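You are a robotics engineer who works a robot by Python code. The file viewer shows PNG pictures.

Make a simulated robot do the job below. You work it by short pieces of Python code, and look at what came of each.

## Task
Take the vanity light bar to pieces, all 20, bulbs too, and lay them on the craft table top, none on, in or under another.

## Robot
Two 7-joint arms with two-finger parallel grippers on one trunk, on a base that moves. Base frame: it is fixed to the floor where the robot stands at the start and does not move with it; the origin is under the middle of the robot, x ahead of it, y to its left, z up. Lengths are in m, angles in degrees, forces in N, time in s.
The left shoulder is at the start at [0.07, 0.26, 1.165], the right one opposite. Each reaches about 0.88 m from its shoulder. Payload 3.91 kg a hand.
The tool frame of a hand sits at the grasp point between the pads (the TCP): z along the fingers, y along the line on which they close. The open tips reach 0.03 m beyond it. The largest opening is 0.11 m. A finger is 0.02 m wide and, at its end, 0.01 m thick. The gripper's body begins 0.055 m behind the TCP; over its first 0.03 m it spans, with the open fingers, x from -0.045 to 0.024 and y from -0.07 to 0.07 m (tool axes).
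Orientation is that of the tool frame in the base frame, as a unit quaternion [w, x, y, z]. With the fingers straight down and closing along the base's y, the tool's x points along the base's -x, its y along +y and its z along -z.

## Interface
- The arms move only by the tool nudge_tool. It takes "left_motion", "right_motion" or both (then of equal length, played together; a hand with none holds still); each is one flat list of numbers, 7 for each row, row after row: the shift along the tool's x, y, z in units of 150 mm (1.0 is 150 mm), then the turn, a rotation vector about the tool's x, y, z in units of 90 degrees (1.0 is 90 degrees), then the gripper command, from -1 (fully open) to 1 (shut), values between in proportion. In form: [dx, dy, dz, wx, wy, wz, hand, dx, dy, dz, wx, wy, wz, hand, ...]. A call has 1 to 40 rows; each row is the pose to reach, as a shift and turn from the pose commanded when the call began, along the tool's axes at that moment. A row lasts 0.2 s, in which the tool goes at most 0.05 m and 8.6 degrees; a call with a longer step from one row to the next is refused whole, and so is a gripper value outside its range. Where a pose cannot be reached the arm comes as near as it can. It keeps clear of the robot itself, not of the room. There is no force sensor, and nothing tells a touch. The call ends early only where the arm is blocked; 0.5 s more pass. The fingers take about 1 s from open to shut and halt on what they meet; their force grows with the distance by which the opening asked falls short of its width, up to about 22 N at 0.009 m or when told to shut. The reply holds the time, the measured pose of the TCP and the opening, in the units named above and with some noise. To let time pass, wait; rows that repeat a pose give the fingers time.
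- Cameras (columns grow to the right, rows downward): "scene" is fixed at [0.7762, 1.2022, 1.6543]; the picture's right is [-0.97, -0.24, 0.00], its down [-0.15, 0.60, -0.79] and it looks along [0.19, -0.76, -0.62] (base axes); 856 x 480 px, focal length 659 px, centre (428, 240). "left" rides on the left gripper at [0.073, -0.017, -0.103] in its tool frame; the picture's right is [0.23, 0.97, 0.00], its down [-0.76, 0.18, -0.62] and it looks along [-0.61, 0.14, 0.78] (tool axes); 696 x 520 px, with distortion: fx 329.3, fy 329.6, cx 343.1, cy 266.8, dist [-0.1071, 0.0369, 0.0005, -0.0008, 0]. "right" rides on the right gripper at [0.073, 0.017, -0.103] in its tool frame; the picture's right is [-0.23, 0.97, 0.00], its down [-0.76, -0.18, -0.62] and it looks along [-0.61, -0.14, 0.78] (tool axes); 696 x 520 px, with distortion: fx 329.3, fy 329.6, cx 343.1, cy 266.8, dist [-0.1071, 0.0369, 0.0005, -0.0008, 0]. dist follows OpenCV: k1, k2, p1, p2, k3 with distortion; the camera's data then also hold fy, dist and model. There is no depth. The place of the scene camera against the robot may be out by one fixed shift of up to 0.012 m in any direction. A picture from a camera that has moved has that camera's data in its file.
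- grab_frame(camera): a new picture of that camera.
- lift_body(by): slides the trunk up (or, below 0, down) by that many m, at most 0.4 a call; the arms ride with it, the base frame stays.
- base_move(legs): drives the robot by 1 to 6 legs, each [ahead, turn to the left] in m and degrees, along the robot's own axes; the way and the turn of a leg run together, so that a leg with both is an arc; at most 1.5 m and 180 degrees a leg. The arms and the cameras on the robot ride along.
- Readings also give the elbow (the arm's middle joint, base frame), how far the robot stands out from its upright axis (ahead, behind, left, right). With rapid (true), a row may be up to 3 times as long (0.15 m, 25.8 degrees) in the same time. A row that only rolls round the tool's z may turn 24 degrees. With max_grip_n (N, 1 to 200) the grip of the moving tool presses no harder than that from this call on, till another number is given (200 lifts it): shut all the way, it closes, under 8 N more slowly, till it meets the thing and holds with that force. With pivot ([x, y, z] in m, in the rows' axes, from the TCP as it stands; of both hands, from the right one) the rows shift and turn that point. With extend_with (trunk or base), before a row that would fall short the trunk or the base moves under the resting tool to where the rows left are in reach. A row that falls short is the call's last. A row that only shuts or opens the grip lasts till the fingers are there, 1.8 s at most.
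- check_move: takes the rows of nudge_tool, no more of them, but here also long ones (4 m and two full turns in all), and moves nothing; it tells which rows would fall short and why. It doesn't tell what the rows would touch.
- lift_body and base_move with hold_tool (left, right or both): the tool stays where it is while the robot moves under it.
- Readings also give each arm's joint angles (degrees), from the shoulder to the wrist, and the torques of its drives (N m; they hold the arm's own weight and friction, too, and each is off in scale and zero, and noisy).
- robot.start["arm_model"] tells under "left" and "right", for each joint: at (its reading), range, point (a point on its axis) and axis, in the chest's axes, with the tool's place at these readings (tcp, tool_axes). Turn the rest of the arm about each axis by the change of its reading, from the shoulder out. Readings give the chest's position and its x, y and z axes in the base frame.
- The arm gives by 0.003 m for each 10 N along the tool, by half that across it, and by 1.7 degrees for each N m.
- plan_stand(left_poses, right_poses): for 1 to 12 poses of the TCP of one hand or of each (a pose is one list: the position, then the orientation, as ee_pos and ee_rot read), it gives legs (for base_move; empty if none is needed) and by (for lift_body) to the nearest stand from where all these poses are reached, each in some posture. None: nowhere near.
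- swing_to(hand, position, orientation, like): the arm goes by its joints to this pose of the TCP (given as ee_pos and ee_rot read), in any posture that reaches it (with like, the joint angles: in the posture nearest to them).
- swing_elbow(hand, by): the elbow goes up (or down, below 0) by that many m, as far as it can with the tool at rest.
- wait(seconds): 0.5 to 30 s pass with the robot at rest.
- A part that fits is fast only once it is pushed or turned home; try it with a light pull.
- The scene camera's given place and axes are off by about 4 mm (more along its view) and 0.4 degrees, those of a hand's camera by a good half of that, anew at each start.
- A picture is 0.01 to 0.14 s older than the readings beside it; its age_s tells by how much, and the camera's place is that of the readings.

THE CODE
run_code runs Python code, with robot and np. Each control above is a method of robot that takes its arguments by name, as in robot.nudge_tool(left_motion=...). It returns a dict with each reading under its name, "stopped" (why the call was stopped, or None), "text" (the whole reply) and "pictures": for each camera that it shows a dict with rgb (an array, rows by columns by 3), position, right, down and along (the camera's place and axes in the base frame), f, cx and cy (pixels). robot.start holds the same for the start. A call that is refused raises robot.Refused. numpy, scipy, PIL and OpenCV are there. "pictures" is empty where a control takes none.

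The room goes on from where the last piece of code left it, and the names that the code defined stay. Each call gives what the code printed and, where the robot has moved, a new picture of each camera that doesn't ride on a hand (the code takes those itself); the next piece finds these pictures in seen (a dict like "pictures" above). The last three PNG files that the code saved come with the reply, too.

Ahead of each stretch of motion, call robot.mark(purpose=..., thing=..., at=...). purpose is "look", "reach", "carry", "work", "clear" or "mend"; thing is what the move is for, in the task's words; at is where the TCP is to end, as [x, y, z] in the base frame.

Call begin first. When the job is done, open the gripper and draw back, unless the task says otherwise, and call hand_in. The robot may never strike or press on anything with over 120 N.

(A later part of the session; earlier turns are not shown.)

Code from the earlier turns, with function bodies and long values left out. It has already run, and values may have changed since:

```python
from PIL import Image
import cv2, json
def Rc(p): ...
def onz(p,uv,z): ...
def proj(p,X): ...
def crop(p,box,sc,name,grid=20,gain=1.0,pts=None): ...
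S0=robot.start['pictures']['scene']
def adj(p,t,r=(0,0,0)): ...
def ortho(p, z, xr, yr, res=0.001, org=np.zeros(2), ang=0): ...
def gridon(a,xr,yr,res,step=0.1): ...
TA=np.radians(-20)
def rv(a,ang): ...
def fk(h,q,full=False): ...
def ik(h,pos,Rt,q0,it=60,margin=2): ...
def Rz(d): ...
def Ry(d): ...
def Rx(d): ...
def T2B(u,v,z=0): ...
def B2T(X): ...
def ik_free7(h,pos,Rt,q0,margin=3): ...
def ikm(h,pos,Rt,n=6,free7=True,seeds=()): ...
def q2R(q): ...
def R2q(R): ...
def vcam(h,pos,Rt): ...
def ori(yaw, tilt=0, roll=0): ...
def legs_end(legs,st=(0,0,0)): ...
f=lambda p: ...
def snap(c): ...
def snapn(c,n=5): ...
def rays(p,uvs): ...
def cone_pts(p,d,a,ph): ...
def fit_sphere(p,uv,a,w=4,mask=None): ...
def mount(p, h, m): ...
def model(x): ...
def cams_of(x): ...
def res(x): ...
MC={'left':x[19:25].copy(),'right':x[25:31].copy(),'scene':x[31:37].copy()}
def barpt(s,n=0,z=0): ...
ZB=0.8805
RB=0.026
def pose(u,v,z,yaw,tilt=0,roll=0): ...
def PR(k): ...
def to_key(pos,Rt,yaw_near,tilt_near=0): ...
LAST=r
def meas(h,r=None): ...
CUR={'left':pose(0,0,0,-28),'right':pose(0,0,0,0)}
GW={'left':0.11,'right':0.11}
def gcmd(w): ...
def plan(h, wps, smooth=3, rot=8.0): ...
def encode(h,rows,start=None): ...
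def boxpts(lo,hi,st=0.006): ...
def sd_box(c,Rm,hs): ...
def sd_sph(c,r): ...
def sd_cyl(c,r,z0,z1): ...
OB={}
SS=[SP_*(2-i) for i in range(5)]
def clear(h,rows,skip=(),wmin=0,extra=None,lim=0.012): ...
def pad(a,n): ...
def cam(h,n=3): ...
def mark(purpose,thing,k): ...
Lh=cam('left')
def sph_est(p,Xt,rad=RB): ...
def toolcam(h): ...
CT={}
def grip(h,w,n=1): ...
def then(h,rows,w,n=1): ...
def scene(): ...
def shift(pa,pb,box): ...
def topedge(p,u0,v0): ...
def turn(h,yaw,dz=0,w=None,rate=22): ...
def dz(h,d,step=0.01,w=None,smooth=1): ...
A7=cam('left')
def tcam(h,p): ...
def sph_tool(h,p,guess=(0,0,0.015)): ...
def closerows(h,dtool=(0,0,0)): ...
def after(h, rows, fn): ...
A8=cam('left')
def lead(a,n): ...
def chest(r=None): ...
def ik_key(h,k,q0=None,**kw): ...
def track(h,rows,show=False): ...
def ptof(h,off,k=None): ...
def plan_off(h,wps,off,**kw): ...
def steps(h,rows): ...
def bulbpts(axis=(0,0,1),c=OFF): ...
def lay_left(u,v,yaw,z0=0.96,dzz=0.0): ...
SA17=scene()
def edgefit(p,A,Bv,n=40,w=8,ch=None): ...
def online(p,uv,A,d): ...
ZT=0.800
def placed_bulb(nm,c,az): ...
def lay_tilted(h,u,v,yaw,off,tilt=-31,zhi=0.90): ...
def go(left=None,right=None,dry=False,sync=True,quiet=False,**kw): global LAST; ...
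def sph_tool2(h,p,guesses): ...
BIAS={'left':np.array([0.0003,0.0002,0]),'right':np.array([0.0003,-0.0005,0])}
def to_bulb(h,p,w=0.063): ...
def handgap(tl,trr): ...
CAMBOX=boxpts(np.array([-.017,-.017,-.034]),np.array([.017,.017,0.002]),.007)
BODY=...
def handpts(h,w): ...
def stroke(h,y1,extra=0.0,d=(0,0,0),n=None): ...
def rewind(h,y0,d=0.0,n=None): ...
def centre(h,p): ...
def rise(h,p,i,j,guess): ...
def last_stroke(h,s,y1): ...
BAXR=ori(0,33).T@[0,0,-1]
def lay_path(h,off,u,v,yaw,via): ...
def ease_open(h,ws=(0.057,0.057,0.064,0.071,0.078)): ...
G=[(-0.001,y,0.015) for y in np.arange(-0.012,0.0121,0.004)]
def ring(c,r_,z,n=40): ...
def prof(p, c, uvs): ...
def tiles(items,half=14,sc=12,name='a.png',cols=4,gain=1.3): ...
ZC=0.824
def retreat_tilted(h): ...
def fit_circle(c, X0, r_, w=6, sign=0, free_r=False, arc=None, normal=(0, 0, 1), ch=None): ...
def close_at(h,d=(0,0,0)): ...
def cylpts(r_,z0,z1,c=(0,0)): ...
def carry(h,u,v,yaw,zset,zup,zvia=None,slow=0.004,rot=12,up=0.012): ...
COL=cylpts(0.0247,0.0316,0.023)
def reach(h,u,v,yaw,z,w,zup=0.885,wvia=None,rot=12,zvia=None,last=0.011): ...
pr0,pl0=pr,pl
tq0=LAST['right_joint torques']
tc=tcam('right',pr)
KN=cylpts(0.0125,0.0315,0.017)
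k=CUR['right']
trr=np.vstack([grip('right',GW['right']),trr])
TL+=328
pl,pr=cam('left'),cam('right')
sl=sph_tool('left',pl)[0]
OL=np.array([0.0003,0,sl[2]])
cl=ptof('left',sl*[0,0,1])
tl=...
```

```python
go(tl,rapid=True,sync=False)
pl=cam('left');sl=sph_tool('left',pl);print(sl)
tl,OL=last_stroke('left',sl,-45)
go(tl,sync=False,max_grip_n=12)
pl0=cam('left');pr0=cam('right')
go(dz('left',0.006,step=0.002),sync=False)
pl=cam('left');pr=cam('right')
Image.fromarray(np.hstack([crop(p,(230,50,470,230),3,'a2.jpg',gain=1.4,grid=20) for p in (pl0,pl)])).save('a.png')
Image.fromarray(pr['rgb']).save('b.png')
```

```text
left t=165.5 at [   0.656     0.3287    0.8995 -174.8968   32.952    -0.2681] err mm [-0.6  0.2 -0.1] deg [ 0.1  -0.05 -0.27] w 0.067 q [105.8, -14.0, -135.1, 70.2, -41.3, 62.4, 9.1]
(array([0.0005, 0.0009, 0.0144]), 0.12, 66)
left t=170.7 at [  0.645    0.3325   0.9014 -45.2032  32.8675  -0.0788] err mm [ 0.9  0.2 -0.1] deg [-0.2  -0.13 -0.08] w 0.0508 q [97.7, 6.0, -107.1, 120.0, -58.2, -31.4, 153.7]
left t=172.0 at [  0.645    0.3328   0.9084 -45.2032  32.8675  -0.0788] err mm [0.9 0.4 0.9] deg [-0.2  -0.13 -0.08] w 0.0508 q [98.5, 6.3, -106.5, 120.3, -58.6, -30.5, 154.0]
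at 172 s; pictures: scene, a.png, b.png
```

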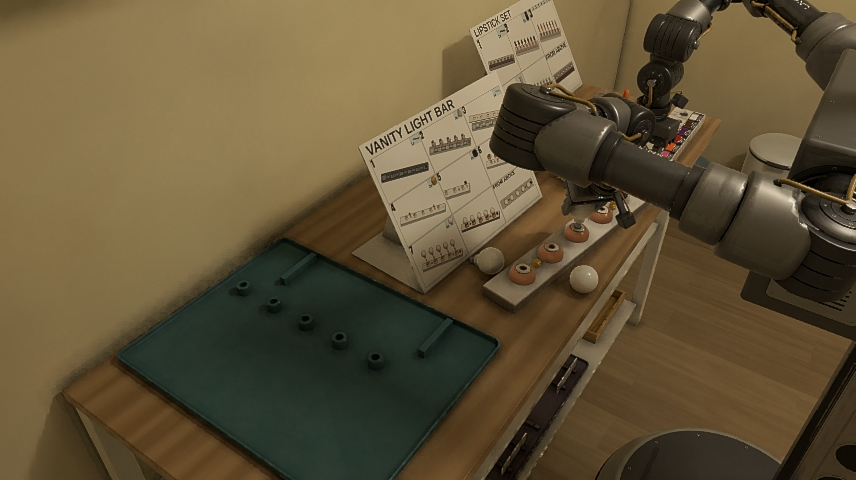

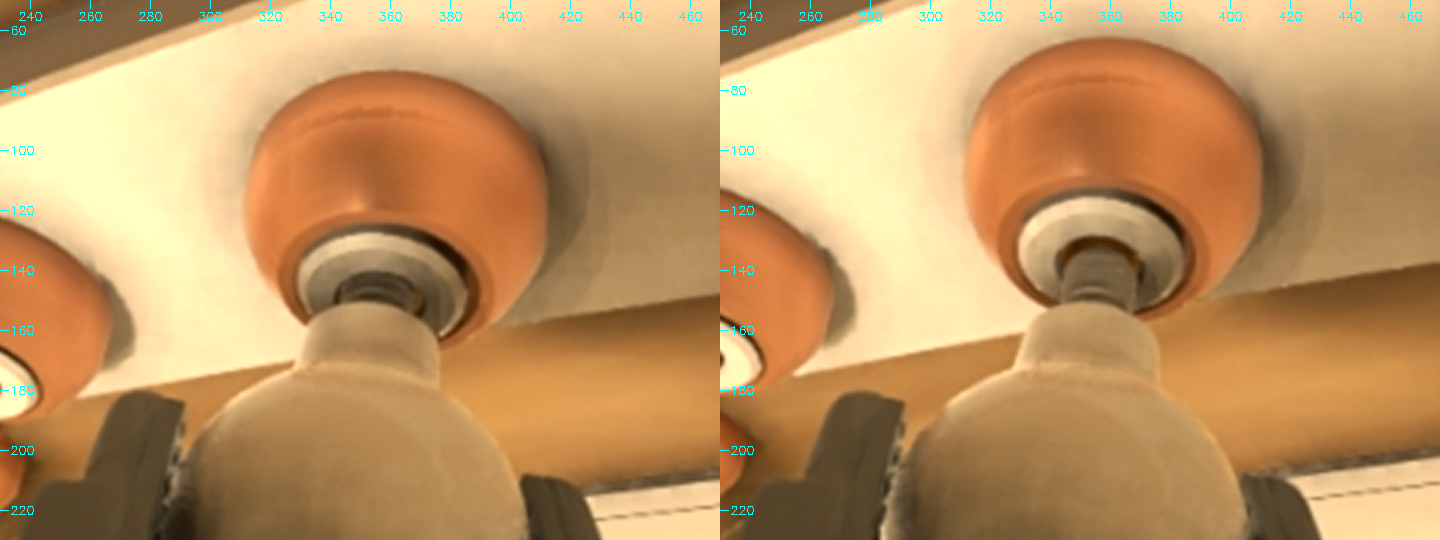

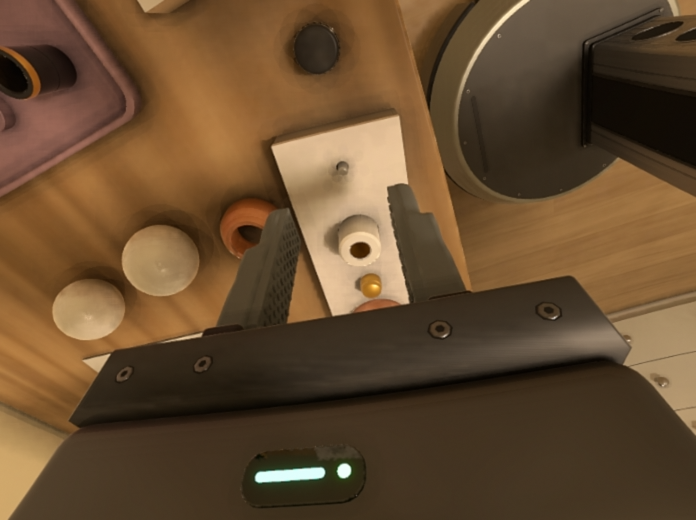

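```python
del OB['bulb2']
OL=sph_tool('left',pl)[0]-BIAS['left'];print(OL)
tl=lay_path('left',OL,0.7425,0.404,-187,[(pose(0.705,0.39,0.935,-130,0),None,0.03,11)])
print(len(tl),steps('left',tl),clear('left',tl[2:],wmin=0.074,extra=bulbpts(BAXR,OL),lim=0.015),track('left',tl))
c3=barpt(SS[3])+[-0.0005,-0.0008,0]
def wait_(h,n): return grip(h,GW[h],n)
trr=plan('right',[(pose(c3[0],c3[1]-0.012,0.90,-280.6),0.062,0.025),(pose(c3[0],c3[1],0.885,-280.6),0.062,0.014),(pose(c3[0],c3[1],0.8558,-280.6),0.062,0.011)],smooth=2)
trr=np.vstack([wait_('right',len(tl)-len(trr)),trr])
print(clear('right',trr),handgap(tl,trr),track('right',trr))
mark('carry','bulb 3',tl[-1])
if go(tl,trr,dry=True) and handgap(tl,trr)>0.015:
    go(tl,trr,sync=False,rapid=True)
    pl,pr=cam('left'),cam('right');print(sph_tool('left',pl))
    def ring_tool(h,p):
        tc=tcam(h,p);f=fit_circle(tc,(0.001,0,CUR[h][2]-0.8435),0.0133,sign=-1,ch=(0,0,1),w=7);d=f[0]-BIAS[h];d[2]=0;return d,f[2:]
    print(ring_tool('right',pr))
    Image.fromarray(np.hstack([pl['rgb'],pr['rgb']])).save('a.png')
```

```text
[-0.0003  0.      0.0144]
28 (np.float64(0.016), np.float64(10.8)) {'table': (-0.0007, 25), 'bar': (0.0137, 25), 'sheet': (0.0109, 23), 'sheetfoot': (0.0117, 25), 'collar2': (0.0145, 0), 'socket2': (0.0135, 0), 'P_bulb1': (0.0116, 23)} (array([ 107.,   -6., -137.,  105.,  -45.,  -25.,   10.]), np.float64(0.0002))
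{'bar': (0.0018, 27), 'collar3': (0.0062, 27)} 0.061 (array([ 101.,   16., -116.,  115.,  -65.,    0.,  107.]), np.float64(0.0002))
28 rows; every row is in reach
left t=178.1 at [   0.734     0.4048    0.8374 -186.8831  -30.7425   -0.0765] err mm [-1.4 -0.1 -0.8] deg [ 0.12  0.26 -0.08] w 0.0508 q [101.1, -0.7, -127.5, 104.1, -54.2, -28.2, 6.0]
right t=178.1 at [   0.6336    0.2395    0.8565 -280.766    -0.1993    0.1133] err mm [0.4 1.  0.7] deg [-0.17 -0.2   0.11] w 0.0611 q [100.3, 16.0, -116.0, 114.7, -65.1, -0.3, 106.7]
(array([0.0001, 0.0002, 0.0144]), 0.1, 61)
(array([0.0004, 0.0005, 0.    ]), (0.11, 63))
at 178 s; pictures: scene, a.png
```

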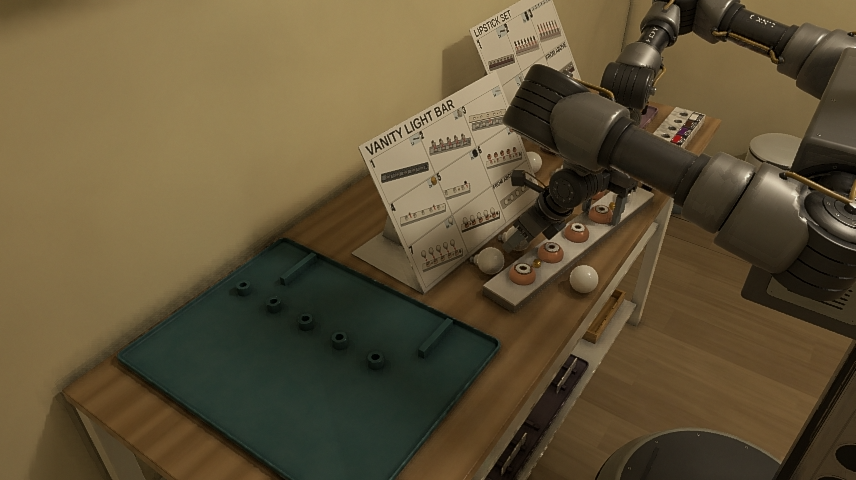

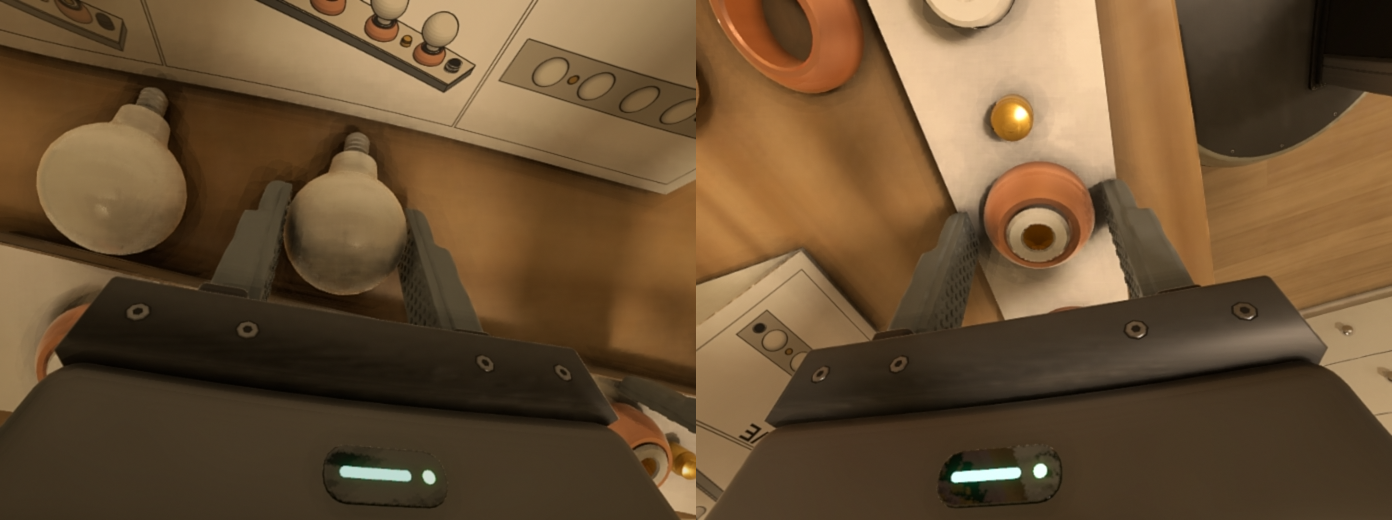

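```python
mark('clear','bulb 3',CUR['left'])
go(ease_open('left',(0.057,0.057,0.064,0.070,0.076)),grip('right',0.0),sync=False,max_grip_n=12)
for i in range(3): cam('left',1)
pl=cam('left');sl=sph_tool2('left',pl,G);print(sl,LAST['right_grip_width'])
cb=ptof('left',sl[0]);placed_bulb('P_bulb2',cb,-7);print(cb)
del OB['collar3']
c0=barpt(SS[0])
tl=plan('left',[retreat_tilted('left'),(pose(0.705,0.46,0.925,-145,-6),0.066,0.03,12),(pose(c0[0],c0[1],0.895,-100.6,0),0.062,0.025,12),(pose(c0[0],c0[1],0.8556,-100.6,0),0.062,0.011)],smooth=2)
trr=carry('right',0.715,0.197,-280.6,0.8315,0.890,up=0.009);
print(clear('left',tl),clear('right',trr[4:],wmin=0.06,extra=COL),handgap(tl,trr),track('left',tl),track('right',trr),len(tl),len(trr))
trr=then('right',trr,0.06)
assert abs(sl[0][1])<0.010 and 0.046<LAST['right_grip_width']<0.051
mark('carry','collar 4',trr[-1])
if go(tl,trr,dry=True) and handgap(tl,trr)>0.015:
    go(tl,trr,sync=False,rapid=True)
    pl,pr=cam('left'),cam('right');print(ring_tool('left',pl))
    Image.fromarray(np.hstack([pl['rgb'],pr['rgb']])).save('a.png')
```

```text
left t=180.0 at [   0.7358    0.4039    0.8374 -186.8831  -30.7425   -0.0765] err mm [ 0.4 -1.  -0.8] deg [ 0.12  0.26 -0.08] w 0.0756 q [101.0, -0.8, -127.5, 103.9, -54.2, -28.2, 6.0]
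right t=180.0 at [   0.6341    0.2394    0.8568 -280.766    -0.1993    0.1133] err mm [0.9 0.9 1. ] deg [-0.17 -0.2   0.11] w 0.0492 q [100.3, 16.1, -116.0, 114.6, -65.1, -0.1, 106.6]
(array([ 0.0002, -0.0002,  0.0142]), 0.07, 70) 0.0492
[0.7428 0.4042 0.8261]
{'table': (0.0096, 0), 'bar': (0.0016, 16), 'collar0': (0.0066, 16), 'P_bulb1': (0.0021, 16), 'P_bulb2': (0.0114, 1)} {'table': (-0.0001, 10), 'bar': (-0.0008, 9), 'socket3': (0.0068, 0), 'nutR': (0.0115, 0)} 0.059 (array([  99.,   17., -115.,  105.,  -66.,    3.,   76.]), np.float64(0.0001)) (array([  98.,   19., -120.,   97.,  -62.,    4.,   87.]), np.float64(0.0001)) 17 15
17 rows; every row is in reach
left t=183.8 at [   0.6823    0.5035    0.8567 -100.6666   -0.0139   -0.2558] err mm [-0.7  0.6  1.1] deg [-0.07 -0.01 -0.26] w 0.0627 q [99.3, 17.3, -115.1, 104.4, -66.3, 3.5, 75.4]
right t=183.8 at [   0.717     0.1977    0.8311 -280.766    -0.1993    0.1133] err mm [ 2.   0.7 -0.4] deg [-0.17 -0.2   0.11] w 0.0603 q [97.9, 18.8, -119.6, 96.3, -62.5, 4.7, 87.1]
(array([ 0.0012, -0.0013,  0.    ]), (0.05, 71))
at 184 s; pictures: scene, a.png
```

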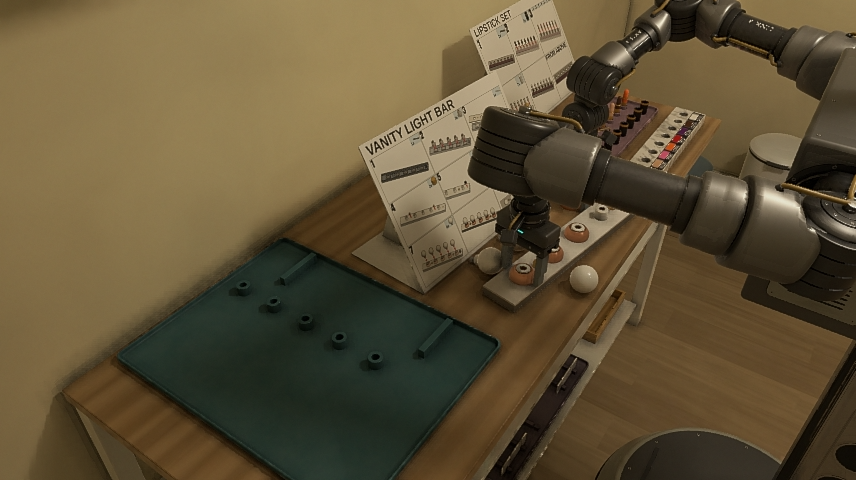

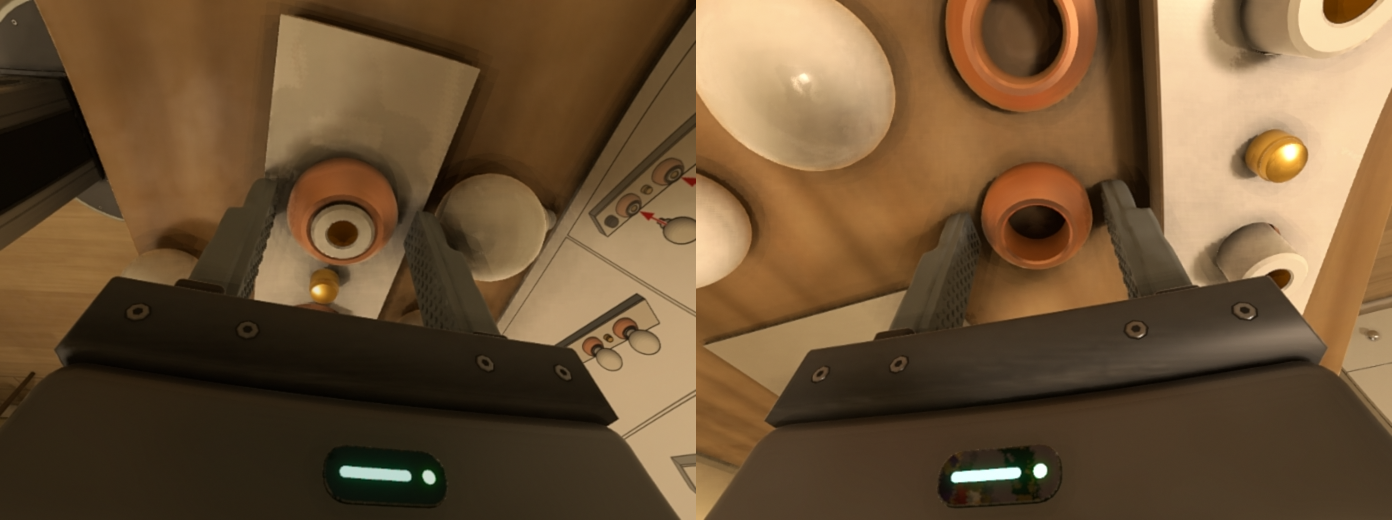

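```python
SC=scene();print(shift(SA17,SC,(497,296,540,316)),shift(SA17,SC,(636,186,660,205)))
print(sph_est(pl,np.array([0.7544,0.4985,0.8258])))
tc=tcam('right',pr);w=LAST['right_grip_width']/2
print('cover edge in tool y:',[onz(tc,uv,CUR['right'][2]-ZC).round(4) for uv in [(462,60),(465,150),(467,195)]])
crop(pr,(390,140,520,310),5,'a.png',gain=1.5,pts=proj(tc,[[0.0105,w+t,z] for t in (0.01,0.021) for z in (0.03,0.009,0.0,-0.02)]))
```

```text
(array([0.36, 0.32], dtype=float32), 0.981) (array([-5.22, -3.61], dtype=float32), 0.194)
(array([0.7521, 0.498 , 0.825 ]), array([0.7517, 0.4985, 0.8258]), 0.12, 66)
cover edge in tool y: [array([0.0567, 0.05  , 0.0075]), array([0.0286, 0.0501, 0.0075]), array([0.0111, 0.0506, 0.0075])]
at 184 s; pictures: a.png
```

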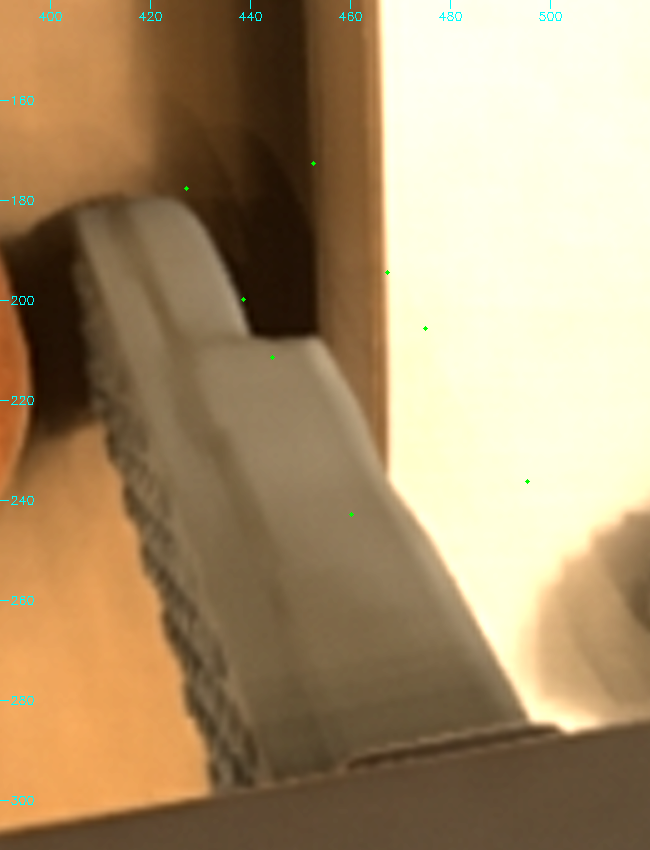

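```python
def handpts(h,w):
    F=np.vstack([boxpts(np.array([-.01,0,0.006]),np.array([.01,.0105,.03]),.004),boxpts(np.array([-.0105,0,-.012]),np.array([.0105,.016,0.005]),.005),boxpts(np.array([-.0105,0,-.055]),np.array([.0105,.02,-.012]),.005)])
    cam_=CT[h][0]+CAMBOX@CT[h][1].T
    stalk=np.linspace(CT[h][0]-CT[h][1][:,2]*0.03,[0.03,0,-0.15],6)
    return np.vstack([F+[0,w/2,0],F*[1,-1,1]-[0,w/2,0],BODY,cam_,stalk])
OB['P_collar3']=sd_cyl([0.716,0.197],0.0248,ZT,ZT+0.0205)
def closing(h,d=(0,0,0),n=7):
    k=CUR[h].copy();k[:3]+=ori(*k[3:6])@np.array(d,float); return np.array([np.r_[k,0.0]]*n)
def safe(h,t,skip=(),start=0,lim=0.003,**kw):
    c0_,g0_=CUR[h].copy(),GW[h]
    if start: CUR[h],GW[h]=t[start-1][:6].copy(),t[start-1][6]
    c=clear(h,t[start:],skip=skip,**kw); CUR[h],GW[h]=c0_,g0_
    bad={k:v for k,v in c.items() if v[0]<(lim if k not in('table','bar') else -0.001 if k=='table' else 0.001)}
    tk=track(h,t); print(h,len(t),'rows',steps(h,t),c,tk,'BAD '+str(bad) if bad else '')
    return not bad and tk[1]<0.003
def run2(tl,trr,okl=True,okr=True,**kw):
    g=handgap(tl,trr) if tl is not None and trr is not None else 9
    assert okl and okr and g>0.015,(okl,okr,g)
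    assert go(tl,trr,dry=True)
    go(tl,trr,sync=kw.pop('sync',False),rapid=True,**kw)
    return cam('left'),cam('right')
def show2(pl,pr): Image.fromarray(np.hstack([pl['rgb'],pr['rgb']])).save('a.png')
del OB['collar0']
tl=closing('left',ring_tool('left',pl)[0]);tl=after('left',tl,lambda:carry('left',0.603,0.587,-100.6,0.8315,0.890,up=0.009));tl=then('left',tl,0.06)
c2=barpt(0)+[-0.0005,-0.0008,0]
trr=reach('right',c2[0],c2[1],-280.6,0.8556,0.062,zup=0.89)
mark('carry','collar 1',tl[-1])
pl,pr=run2(tl,trr,safe('left',tl,start=11,wmin=0.05,extra=COL),safe('right',trr),max_grip_n=12)
print(ring_tool('right',pr));show2(pl,pr)
```

```text
left 24 rows (np.float64(0.028), np.float64(0.0)) {'table': (-0.0001, 12), 'bar': (0.0109, 12), 'socket0': (0.0098, 0)} (array([  97.,   31., -118.,  125.,  -66.,   -9.,   80.]), np.float64(0.0001)) 
right 13 rows (np.float64(0.028), np.float64(0.0)) {'table': (0.0037, 0), 'bar': (0.0016, 12), 'collar2': (0.0062, 12), 'P_collar3': (0.0043, 1)} (array([  99.,    4., -113.,  102.,  -66.,    4.,  108.]), np.float64(0.0002)) 
24 rows; every row is in reach
left t=189.2 at [   0.6033    0.5879    0.8301 -100.6666   -0.0139   -0.2558] err mm [ 0.3  0.9 -1.4] deg [-0.07 -0.01 -0.26] w 0.0605 q [97.1, 31.4, -117.5, 124.8, -66.9, -7.8, 79.9]
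right t=189.2 at [   0.651     0.3262    0.8539 -280.7659    0.086    -0.3126] err mm [ 1.4 -0.2 -1.7] deg [-0.17  0.09 -0.31] w 0.0618 q [99.1, 3.6, -113.2, 102.8, -66.1, 3.8, 108.6]
(array([-0.0012,  0.0011,  0.    ]), (0.21, 63))
at 189 s; pictures: scene, a.png
```

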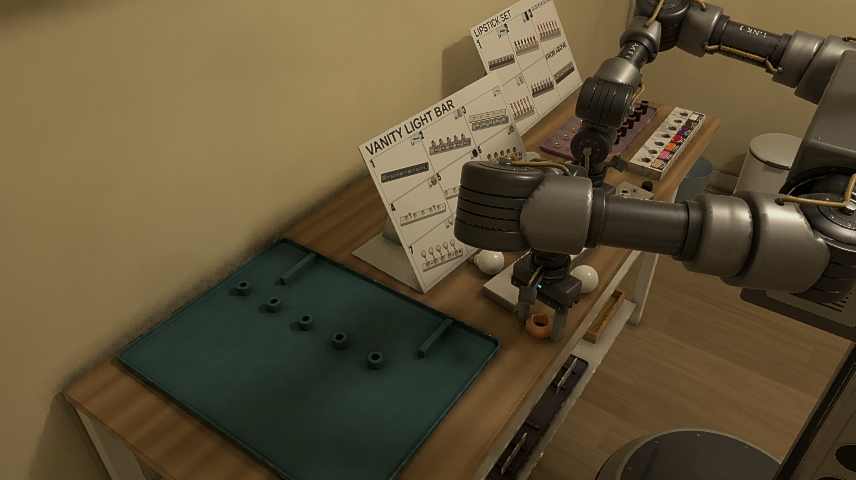

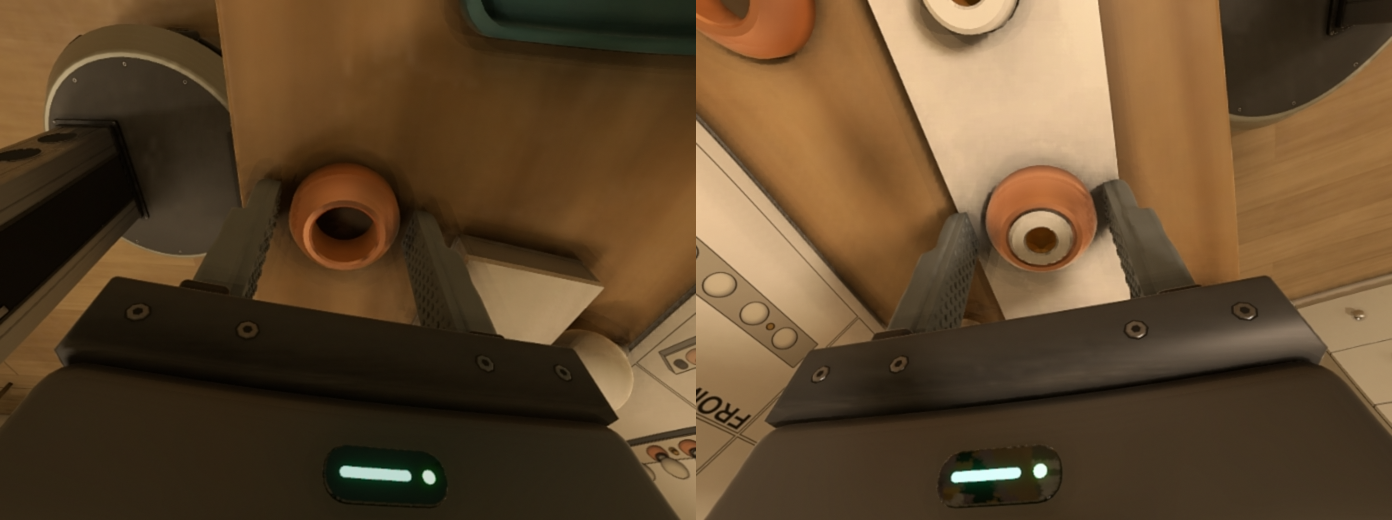

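```python
OB['P_collar0']=sd_cyl([0.603,0.587],0.0248,ZT,ZT+0.0205)
del OB['collar2']
trr=closing('right',ring_tool('right',pr)[0]);trr=after('right',trr,lambda:carry('right',0.731,0.264,-278,0.8316,0.890,up=0.009));trr=then('right',trr,0.059)
c1=barpt(SS[1])+[-0.0005,0,0]
tl=reach('left',c1[0],c1[1],-100.6,0.8556,0.061,zup=0.89)
tl=np.vstack([wait_('left',len(trr)-len(tl)),tl])
mark('carry','collar 3',trr[-1])
pl,pr=run2(tl,trr,safe('left',tl),safe('right',trr,start=11,wmin=0.05,extra=COL),max_grip_n=12)
print(ring_tool('left',pl));show2(pl,pr)
```

```text
left 24 rows (np.float64(0.029), np.float64(0.0)) {'table': (0.0015, 9), 'bar': (0.0016, 23), 'collar1': (0.0056, 23), 'P_bulb2': (0.0105, 23), 'P_collar0': (0.0053, 11)} (array([  99.,    5., -112.,  100.,  -67.,    5.,   84.]), np.float64(0.0001)) 
right 24 rows (np.float64(0.027), np.float64(0.7)) {'table': (0.0, 10), 'bar': (0.0081, 12)} (array([  98.,    9., -119.,   88.,  -63.,    8.,   87.]), np.float64(0.0002)) 
24 rows; every row is in reach
left t=194.5 at [   0.6664    0.4146    0.855  -100.51      0.0853   -0.3128] err mm [ 0.3 -0.5 -0.6] deg [ 0.09  0.09 -0.31] w 0.0605 q [98.4, 5.0, -112.5, 99.6, -67.3, 5.0, 83.6]
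right t=194.5 at [   0.7329    0.2635    0.8316 -277.9941   -0.1181   -0.1965] err mm [ 1.9 -0.5 -0. ] deg [ 0.01 -0.12 -0.2 ] w 0.0595 q [97.4, 9.0, -119.0, 88.2, -62.5, 7.9, 87.1]
(array([ 0.001 , -0.0011,  0.    ]), (0.13, 72))
at 195 s; pictures: scene, a.png
```

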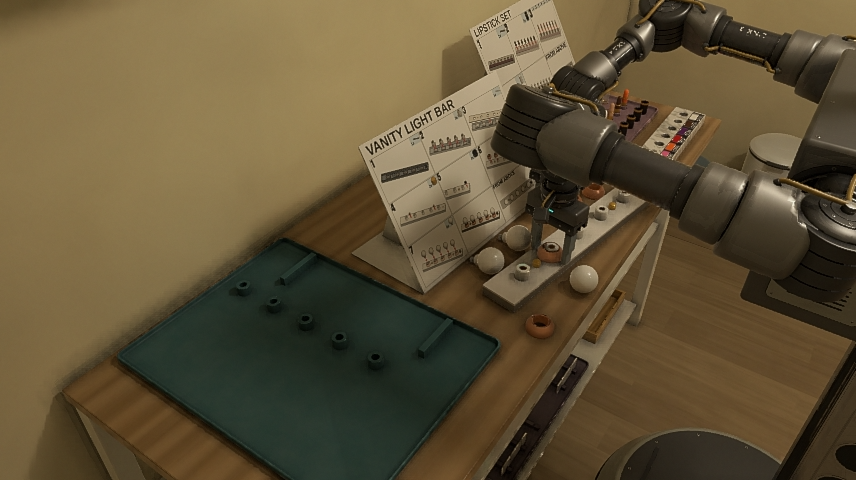

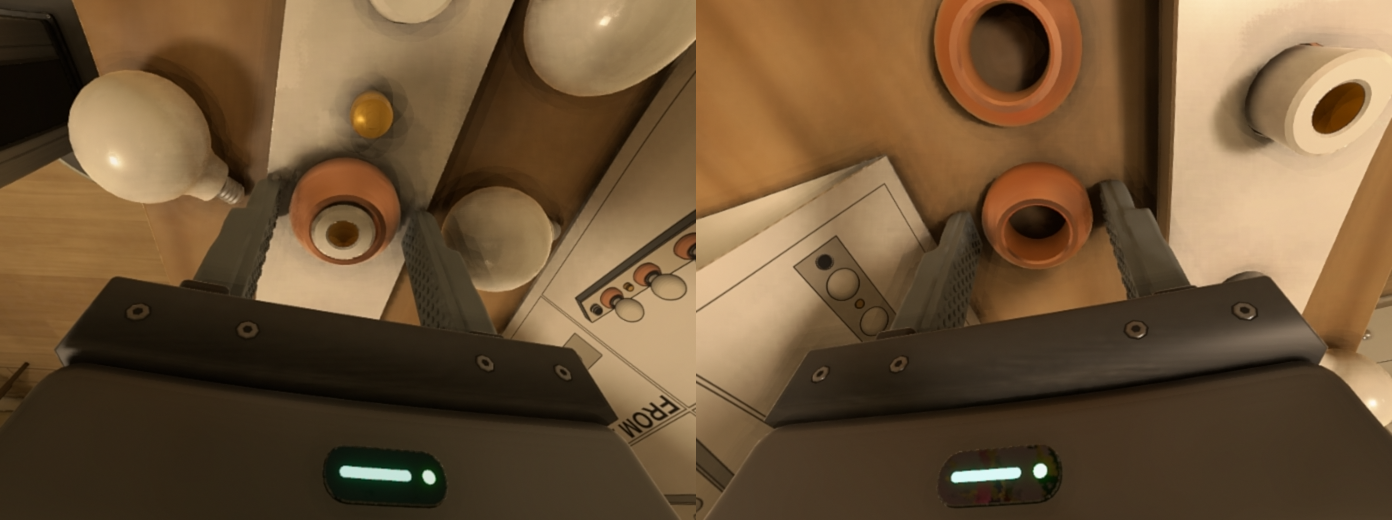

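```python
OB['P_collar2']=sd_cyl([0.732,0.264],0.0248,ZT,ZT+0.0205)
del OB['collar1']
tl=closing('left',ring_tool('left',pl)[0]*[0.5,1,1]);tl=after('left',tl,lambda:carry('left',0.594,0.518,-100.6,0.8316,0.897,up=0.010));tl=then('left',tl,0.059)
nr=barpt(-0.1344)+[-0.001,-0.0008,0]
trr=reach('right',nr[0],nr[1],-280.6,0.8560,0.03,zup=0.89,wvia=0.045)
mark('carry','collar 2',tl[-1])
pl,pr=run2(tl,trr,safe('left',tl,start=11,wmin=0.05,extra=COL),safe('right',trr),max_grip_n=12)
show2(pl,pr)
tc=tcam('right',pr);fn=fit_circle(tc,(0,0,CUR['right'][2]-0.835),0.0073,sign=1,ch=(0,0,1),arc=(80,280));print(fn)
crop(pr,(280,160,410,290),6,'b.png',gain=1.3,pts=proj(tc,ring(fn[0],fn[1],fn[0][2],24)))
```

```text
left 25 rows (np.float64(0.029), np.float64(0.0)) {'table': (0.0, 11), 'bar': (0.0077, 13)} (array([  96.,   20., -115.,  124.,  -68.,   -8.,   91.]), np.float64(0.0001)) 
right 12 rows (np.float64(0.029), np.float64(0.6)) {'table': (0.0039, 0), 'bar': (0.002, 11), 'nutR': (0.0067, 9), 'P_collar2': (0.0038, 1)} (array([ 101.,   23., -117.,  120.,  -66.,   -2.,  104.]), np.float64(0.0002)) 
25 rows; every row is in reach
left t=200.0 at [   0.5937    0.5178    0.8318 -100.6668   -0.213    -0.1424] err mm [-0.3 -0.2  0.2] deg [-0.07 -0.21 -0.14] w 0.0593 q [95.9, 20.0, -115.1, 123.5, -67.8, -7.6, 90.4]
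right t=200.0 at [   0.625     0.1956    0.8563 -280.7662   -0.1563   -0.043 ] err mm [0.6 1.3 0.3] deg [-0.17 -0.16 -0.04] w 0.0299 q [101.4, 22.9, -117.3, 120.0, -65.1, -2.1, 104.6]
(array([ 0.0019, -0.001 ,  0.021 ]), 0.0073, 0.14, 46)
at 200 s; pictures: scene, a.png, b.png
```

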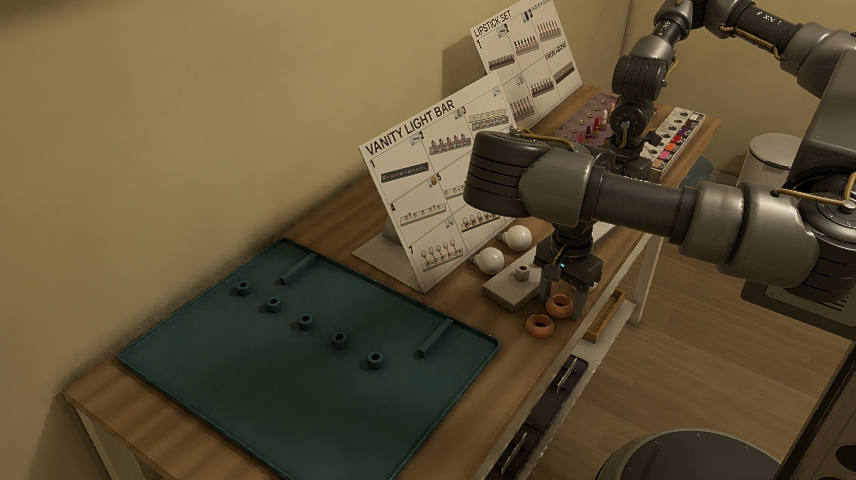

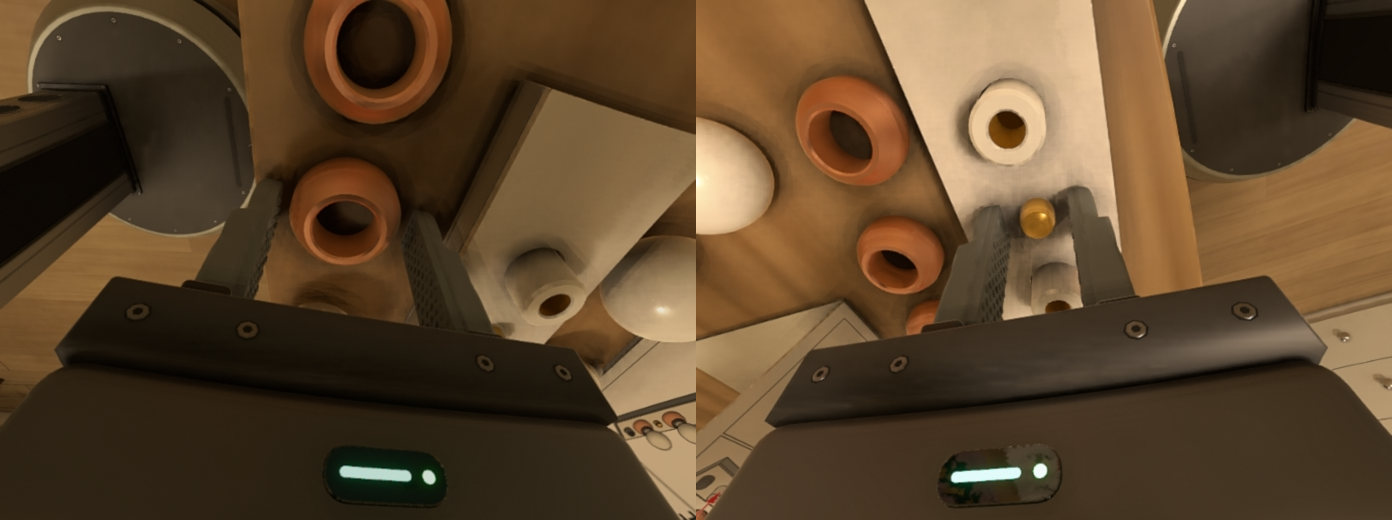

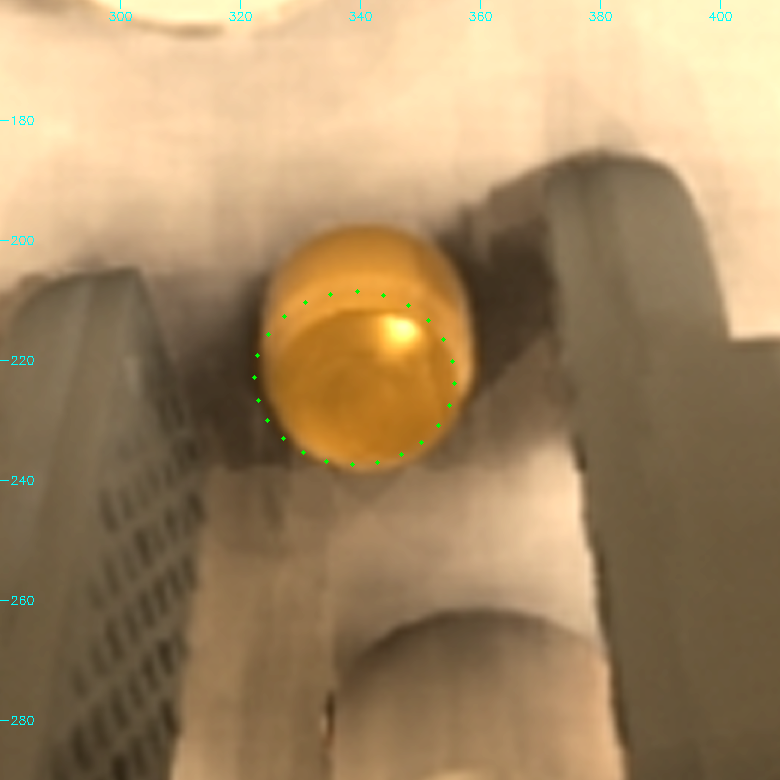

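```python
OB['P_collar1']=sd_cyl([0.594,0.518],0.0248,ZT,ZT+0.0205)
def nut_tool(h,p):
    tc=tcam(h,p);uv=proj(tc,[0,0,CUR[h][2]-0.831])[0].astype(int);sub=p['rgb'][uv[1]-34:uv[1]+34,uv[0]-27:uv[0]+27].astype(float)
    m=((sub[...,0]-sub[...,2])/(sub[...,0]+1)>0.56)&(sub[...,0]>70)
    m=cv2.morphologyEx(m.astype(np.uint8),cv2.MORPH_OPEN,np.ones((3,3)));n_,lab,st,ce=cv2.connectedComponentsWithStats(m);j=1+st[1:,4].argmax()
    x,y,w_,h_,ar=st[j];c=(uv[0]-27+x+(w_-1)/2,uv[1]-34+y+(h_-1)/2);d=onz(tc,c,CUR[h][2]-0.8305)-BIAS[h];d[2]=0;return d,c,(w_,h_)
dn=nut_tool('right',pr);print(dn)
trr=closing('right',dn[0],n=8);trr=after('right',trr,lambda:dz('right',0.005,step=0.002))
nl=barpt(0.1344)+[-0.0012,0.0003,0]
tl=reach('left',nl[0],nl[1],-100.6,0.8560,0.03,zup=0.892,wvia=0.05)
mark('work','cap nuts',trr[-1]);pr0=pr
assert np.linalg.norm(dn[0])<0.003
pl,pr=run2(tl,trr,safe('left',tl),True,max_grip_n=14)
print(nut_tool('left',pl),LAST['right_joint torques'])
Image.fromarray(np.hstack([crop(p,(230,60,460,320),2.2,'a2.jpg',gain=1.3) for p in (pr0,pr,pl)])).save('a.png')
```

```text
(array([0.0014, 0.0006, 0.    ]), (np.float64(341.5), np.float64(218.0)), (np.int32(36), np.int32(41)))
left 12 rows (np.float64(0.026), np.float64(0.0)) {'table': (0.0038, 0), 'bar': (0.002, 11), 'nutL': (0.0064, 11), 'P_collar1': (0.0048, 1)} (array([  99.,   12., -113.,  103.,  -67.,    3.,   81.]), np.float64(0.0001)) 
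12 rows; every row is in reach
left t=203.1 at [   0.6747    0.4593    0.8552 -100.7662   -0.0136   -0.256 ] err mm [ 1.1 -0.3 -0.8] deg [-0.17 -0.01 -0.26] w 0.03 q [99.2, 11.3, -113.7, 103.1, -66.9, 4.2, 80.2]
right t=203.1 at [   0.6249    0.1944    0.8613 -280.7662   -0.0567   -0.0997] err mm [1.3 1.5 0.3] deg [-0.17 -0.06 -0.1 ] w 0.0154 q [102.1, 23.4, -117.0, 120.7, -65.5, -1.5, 104.9]
(array([ 0.001, -0.   ,  0.   ]), (np.float64(345.0), np.float64(217.5)), (np.int32(35), np.int32(40))) [20.6, 1.46, 3.67, 1.9, -0.88, 0.37, 0.05]
at 203 s; pictures: scene, a.png
```

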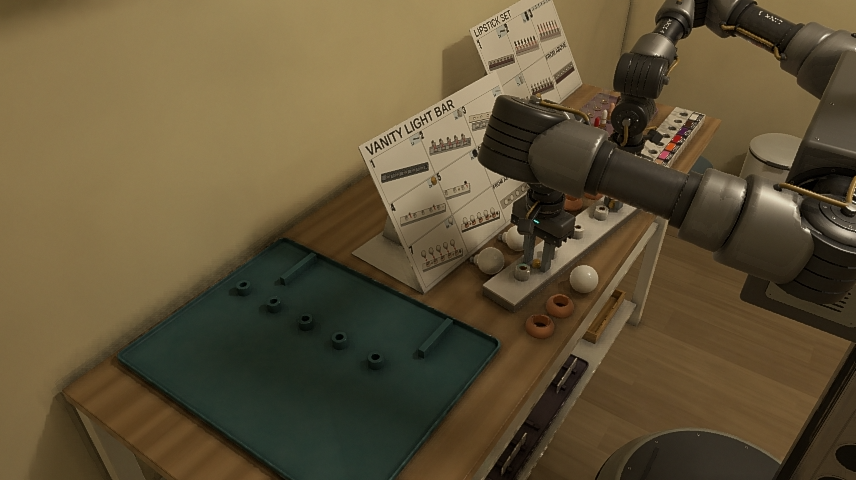

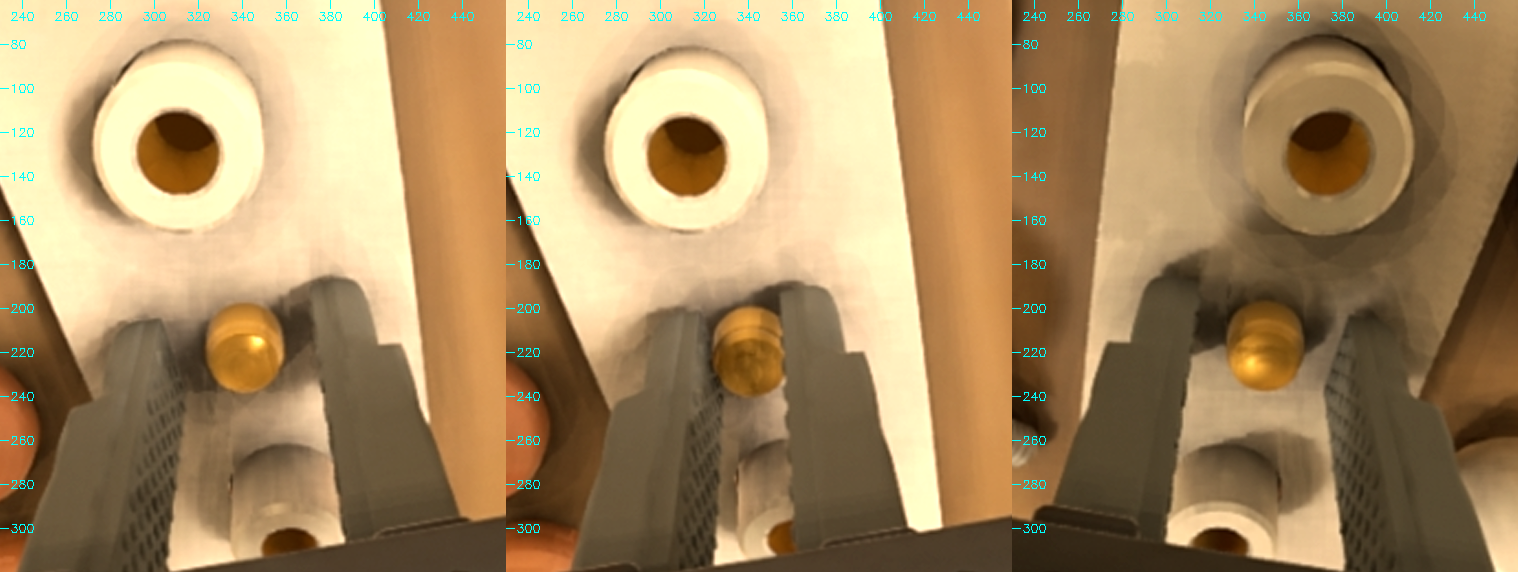

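```python
del OB['nutR'];OB['studR']=sd_cyl(barpt(-0.1344),0.003,ZC,0.836)
NUT=cylpts(0.0076,0.032,0.018)
k=CUR['right']
trr=plan('right',[(pose(k[0],k[1],0.880,k[3]),None,0.007),(pose(0.598,0.225,0.888,-315),None,0.02,12),(pose(0.576,0.250,0.875,-342),None,0.02,12),(pose(0.576,0.250,0.839,-342),None,0.014),(pose(0.576,0.250,0.8318,-342),None,0.004)],smooth=2)
trr=np.vstack([trr,trr[-1:]]);trr=then('right',trr,0.027)
dn=nut_tool('left',pl)
tl=closing('left',dn[0],n=8);tl=after('left',tl,lambda:dz('left',0.005,step=0.002))
pl0=pl
mark('carry','right cap nut',trr[-1])
pl,pr=run2(tl,trr,True,safe('right',trr,start=4,wmin=0.015,extra=NUT),max_grip_n=14)
Image.fromarray(np.hstack([crop(p,(230,60,460,320),2.2,'a2.jpg',gain=1.3) for p in (pl0,pl,pr)])).save('a.png')
```

```text
right 17 rows (np.float64(0.014), np.float64(11.3)) {'table': (-0.0002, 10), 'bar': (0.0009, 12)} (array([ 84.,  19., -99., 120., -82.,  -9., 170.]), np.float64(0.0278)) BAD {'bar': (0.0009, 12)}
Traceback (most recent call last):
  File "code78", line 11, in <module>
    pl,pr=run2(tl,trr,True,safe('right',trr,start=4,wmin=0.015,extra=NUT),max_grip_n=14)
          ~~~~^^^^^^^^^^^^^^^^^^^^^^^^^^^^^^^^^^^^^^^^^^^^^^^^^^^^^^^^^^^^^^^^^^^^^^^^^^
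  File "code74", line 19, in run2
    assert okl and okr and g>0.015,(okl,okr,g)
           ^^^^^^^^^^^^^^^^^^^^^^^
AssertionError: (True, False, np.float64(0.112))
at 203 s; pictures: none, as the robot has not moved
```

```python
trr=plan('right',[(pose(k[0],k[1],0.880,k[3]),None,0.007),(pose(0.598,0.225,0.888,-236),None,0.02,14),(pose(0.576,0.252,0.872,-190.6),None,0.02,14),(pose(0.576,0.252,0.839,-190.6),None,0.014),(pose(0.576,0.252,0.8318,-190.6),None,0.004)],smooth=2)
trr=np.vstack([trr,trr[-1:]]);trr=then('right',trr,0.027)
pl,pr=run2(tl,trr,True,safe('right',trr,start=4,wmin=0.015,extra=NUT),max_grip_n=14)
Image.fromarray(np.hstack([crop(p,(230,60,460,320),2.2,'a2.jpg',gain=1.3) for p in (pl0,pl,pr)])).save('a.png')
```

```text
right 18 rows (np.float64(0.012), np.float64(13.3)) {'table': (-0.0002, 11), 'bar': (0.0114, 13), 'socket3': (0.0099, 1)} (array([  99.,   12., -119.,  124.,  -63.,   -7.,   29.]), np.float64(0.0002)) 
18 rows; every row is in reach
left t=207.2 at [   0.6748    0.4608    0.8603 -100.7664   -0.0703   -0.3556] err mm [ 1.   0.2 -0.7] deg [-0.17 -0.07 -0.36] w 0.015 q [99.3, 11.5, -113.6, 103.3, -67.0, 4.2, 80.2]
right t=207.2 at [   0.5755    0.2518    0.8333 -190.7415   -0.1105   -0.0304] err mm [-0.5 -0.2  1.5] deg [-0.14 -0.11 -0.03] w 0.0273 q [98.3, 11.9, -118.8, 124.1, -63.0, -7.9, 28.7]
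at 207 s; pictures: scene, a.png
```

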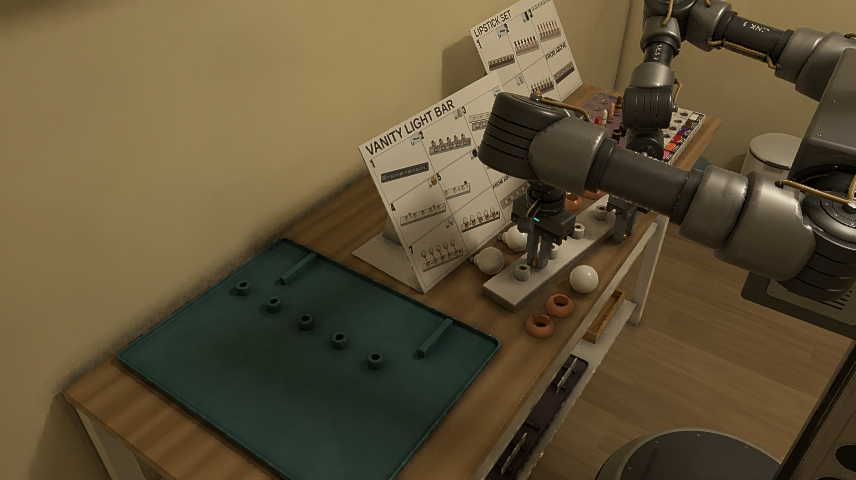

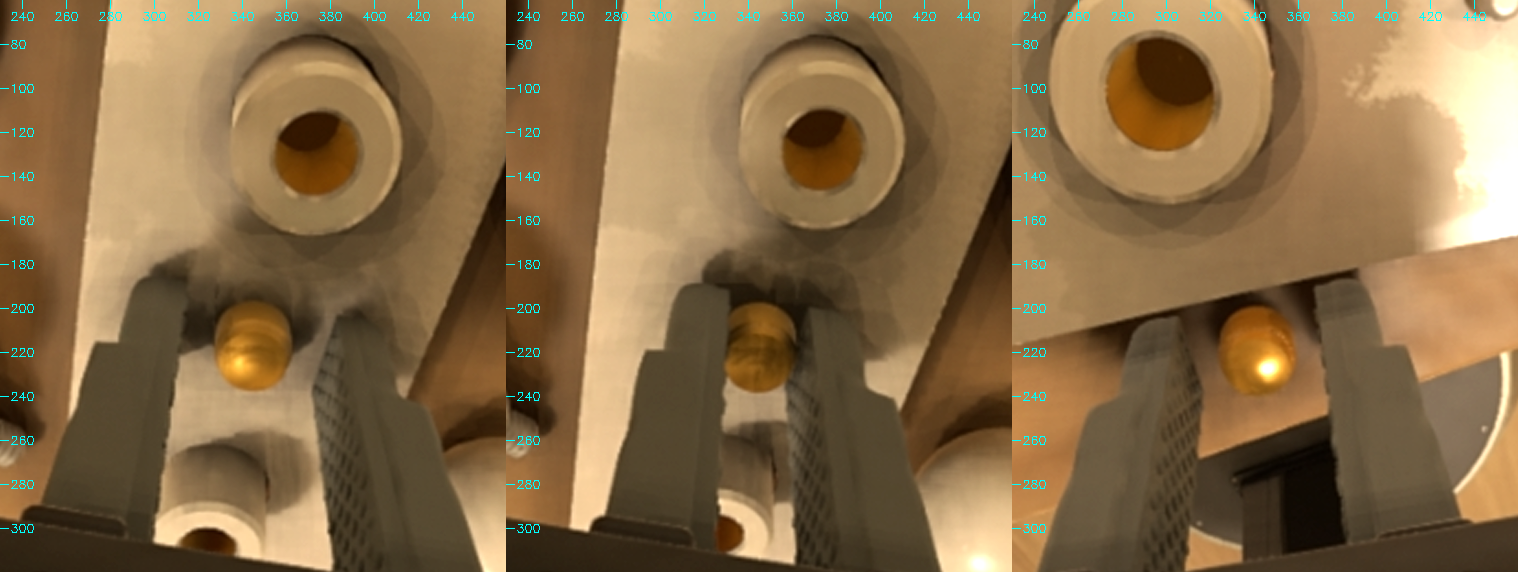

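```python
OB['P_nutR']=sd_cyl([0.576,0.252],0.0076,ZT,ZT+0.014)
del OB['nutL'];OB['studL']=sd_cyl(barpt(0.1344),0.003,ZC,0.836)
k=CUR['left']
tl=plan('left',[(pose(k[0],k[1],0.892,k[3]),None,0.008),(pose(0.668,0.54,0.897,-98),None,0.03),(pose(0.662,0.618,0.882,-95),None,0.03),(pose(0.662,0.618,0.839,-95),None,0.016),(pose(0.662,0.618,0.8318,-95),None,0.004)],smooth=2)
tl=np.vstack([tl,tl[-1:]]);tl=then('left',tl,0.027)
k=CUR['right']
trr=plan('right',[(pose(k[0],k[1],0.885,k[3]),None,0.016),(pose(0.60,0.17,0.945,-240),0.045,0.025,12),(pose(0.612,0.125,0.96,-280.6),0.045,0.02,12)],smooth=2)
mark('carry','left cap nut',tl[-1])
pl,pr=run2(tl,trr,safe('left',tl,start=4,wmin=0.015,extra=NUT),safe('right',trr),sync='right')
show2(pl,pr)
xr,yr=(0.53,0.69),(0.55,1.2)
Sm=mount(S0,'scene',MC['scene'])
Image.fromarray(np.vstack([np.clip(gridon(ortho(p,ZT,xr,yr,0.0005,ang=TA),xr,yr,0.0005,0.05)*1.4,0,255).astype(np.uint8) for p in (Lh,A7,A8,Sm)])).save('b.png')
```

```text
left 18 rows (np.float64(0.029), np.float64(1.1)) {'table': (-0.0002, 11)} (array([  98.,   34., -119.,  112.,  -65.,   -3.,   71.]), np.float64(0.0001)) 
right 13 rows (np.float64(0.025), np.float64(11.9)) {'table': (0.0039, 0), 'bar': (0.0115, 0), 'P_nutR': (0.006, 0)} (array([ 117.,   36., -116.,  129.,  -69.,   11.,  101.]), np.float64(0.0)) 
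18 rows; every row is in reach
left t=211.4 at [  0.6623   0.6186   0.8316 -95.1629   0.0706  -0.3164] err mm [ 0.3  0.6 -0.2] deg [-0.16  0.07 -0.32] w 0.0273 q [98.2, 34.1, -119.1, 112.3, -64.9, -2.5, 71.0]
right t=211.4 at [   0.6132    0.1246    0.9606 -280.7664   -0.213    -0.1427] err mm [ 1.2 -0.4  0.6] deg [-0.17 -0.21 -0.14] w 0.044 q [117.2, 35.5, -116.2, 129.4, -69.0, 10.7, 101.3]
at 211 s; pictures: scene, a.png, b.png
```

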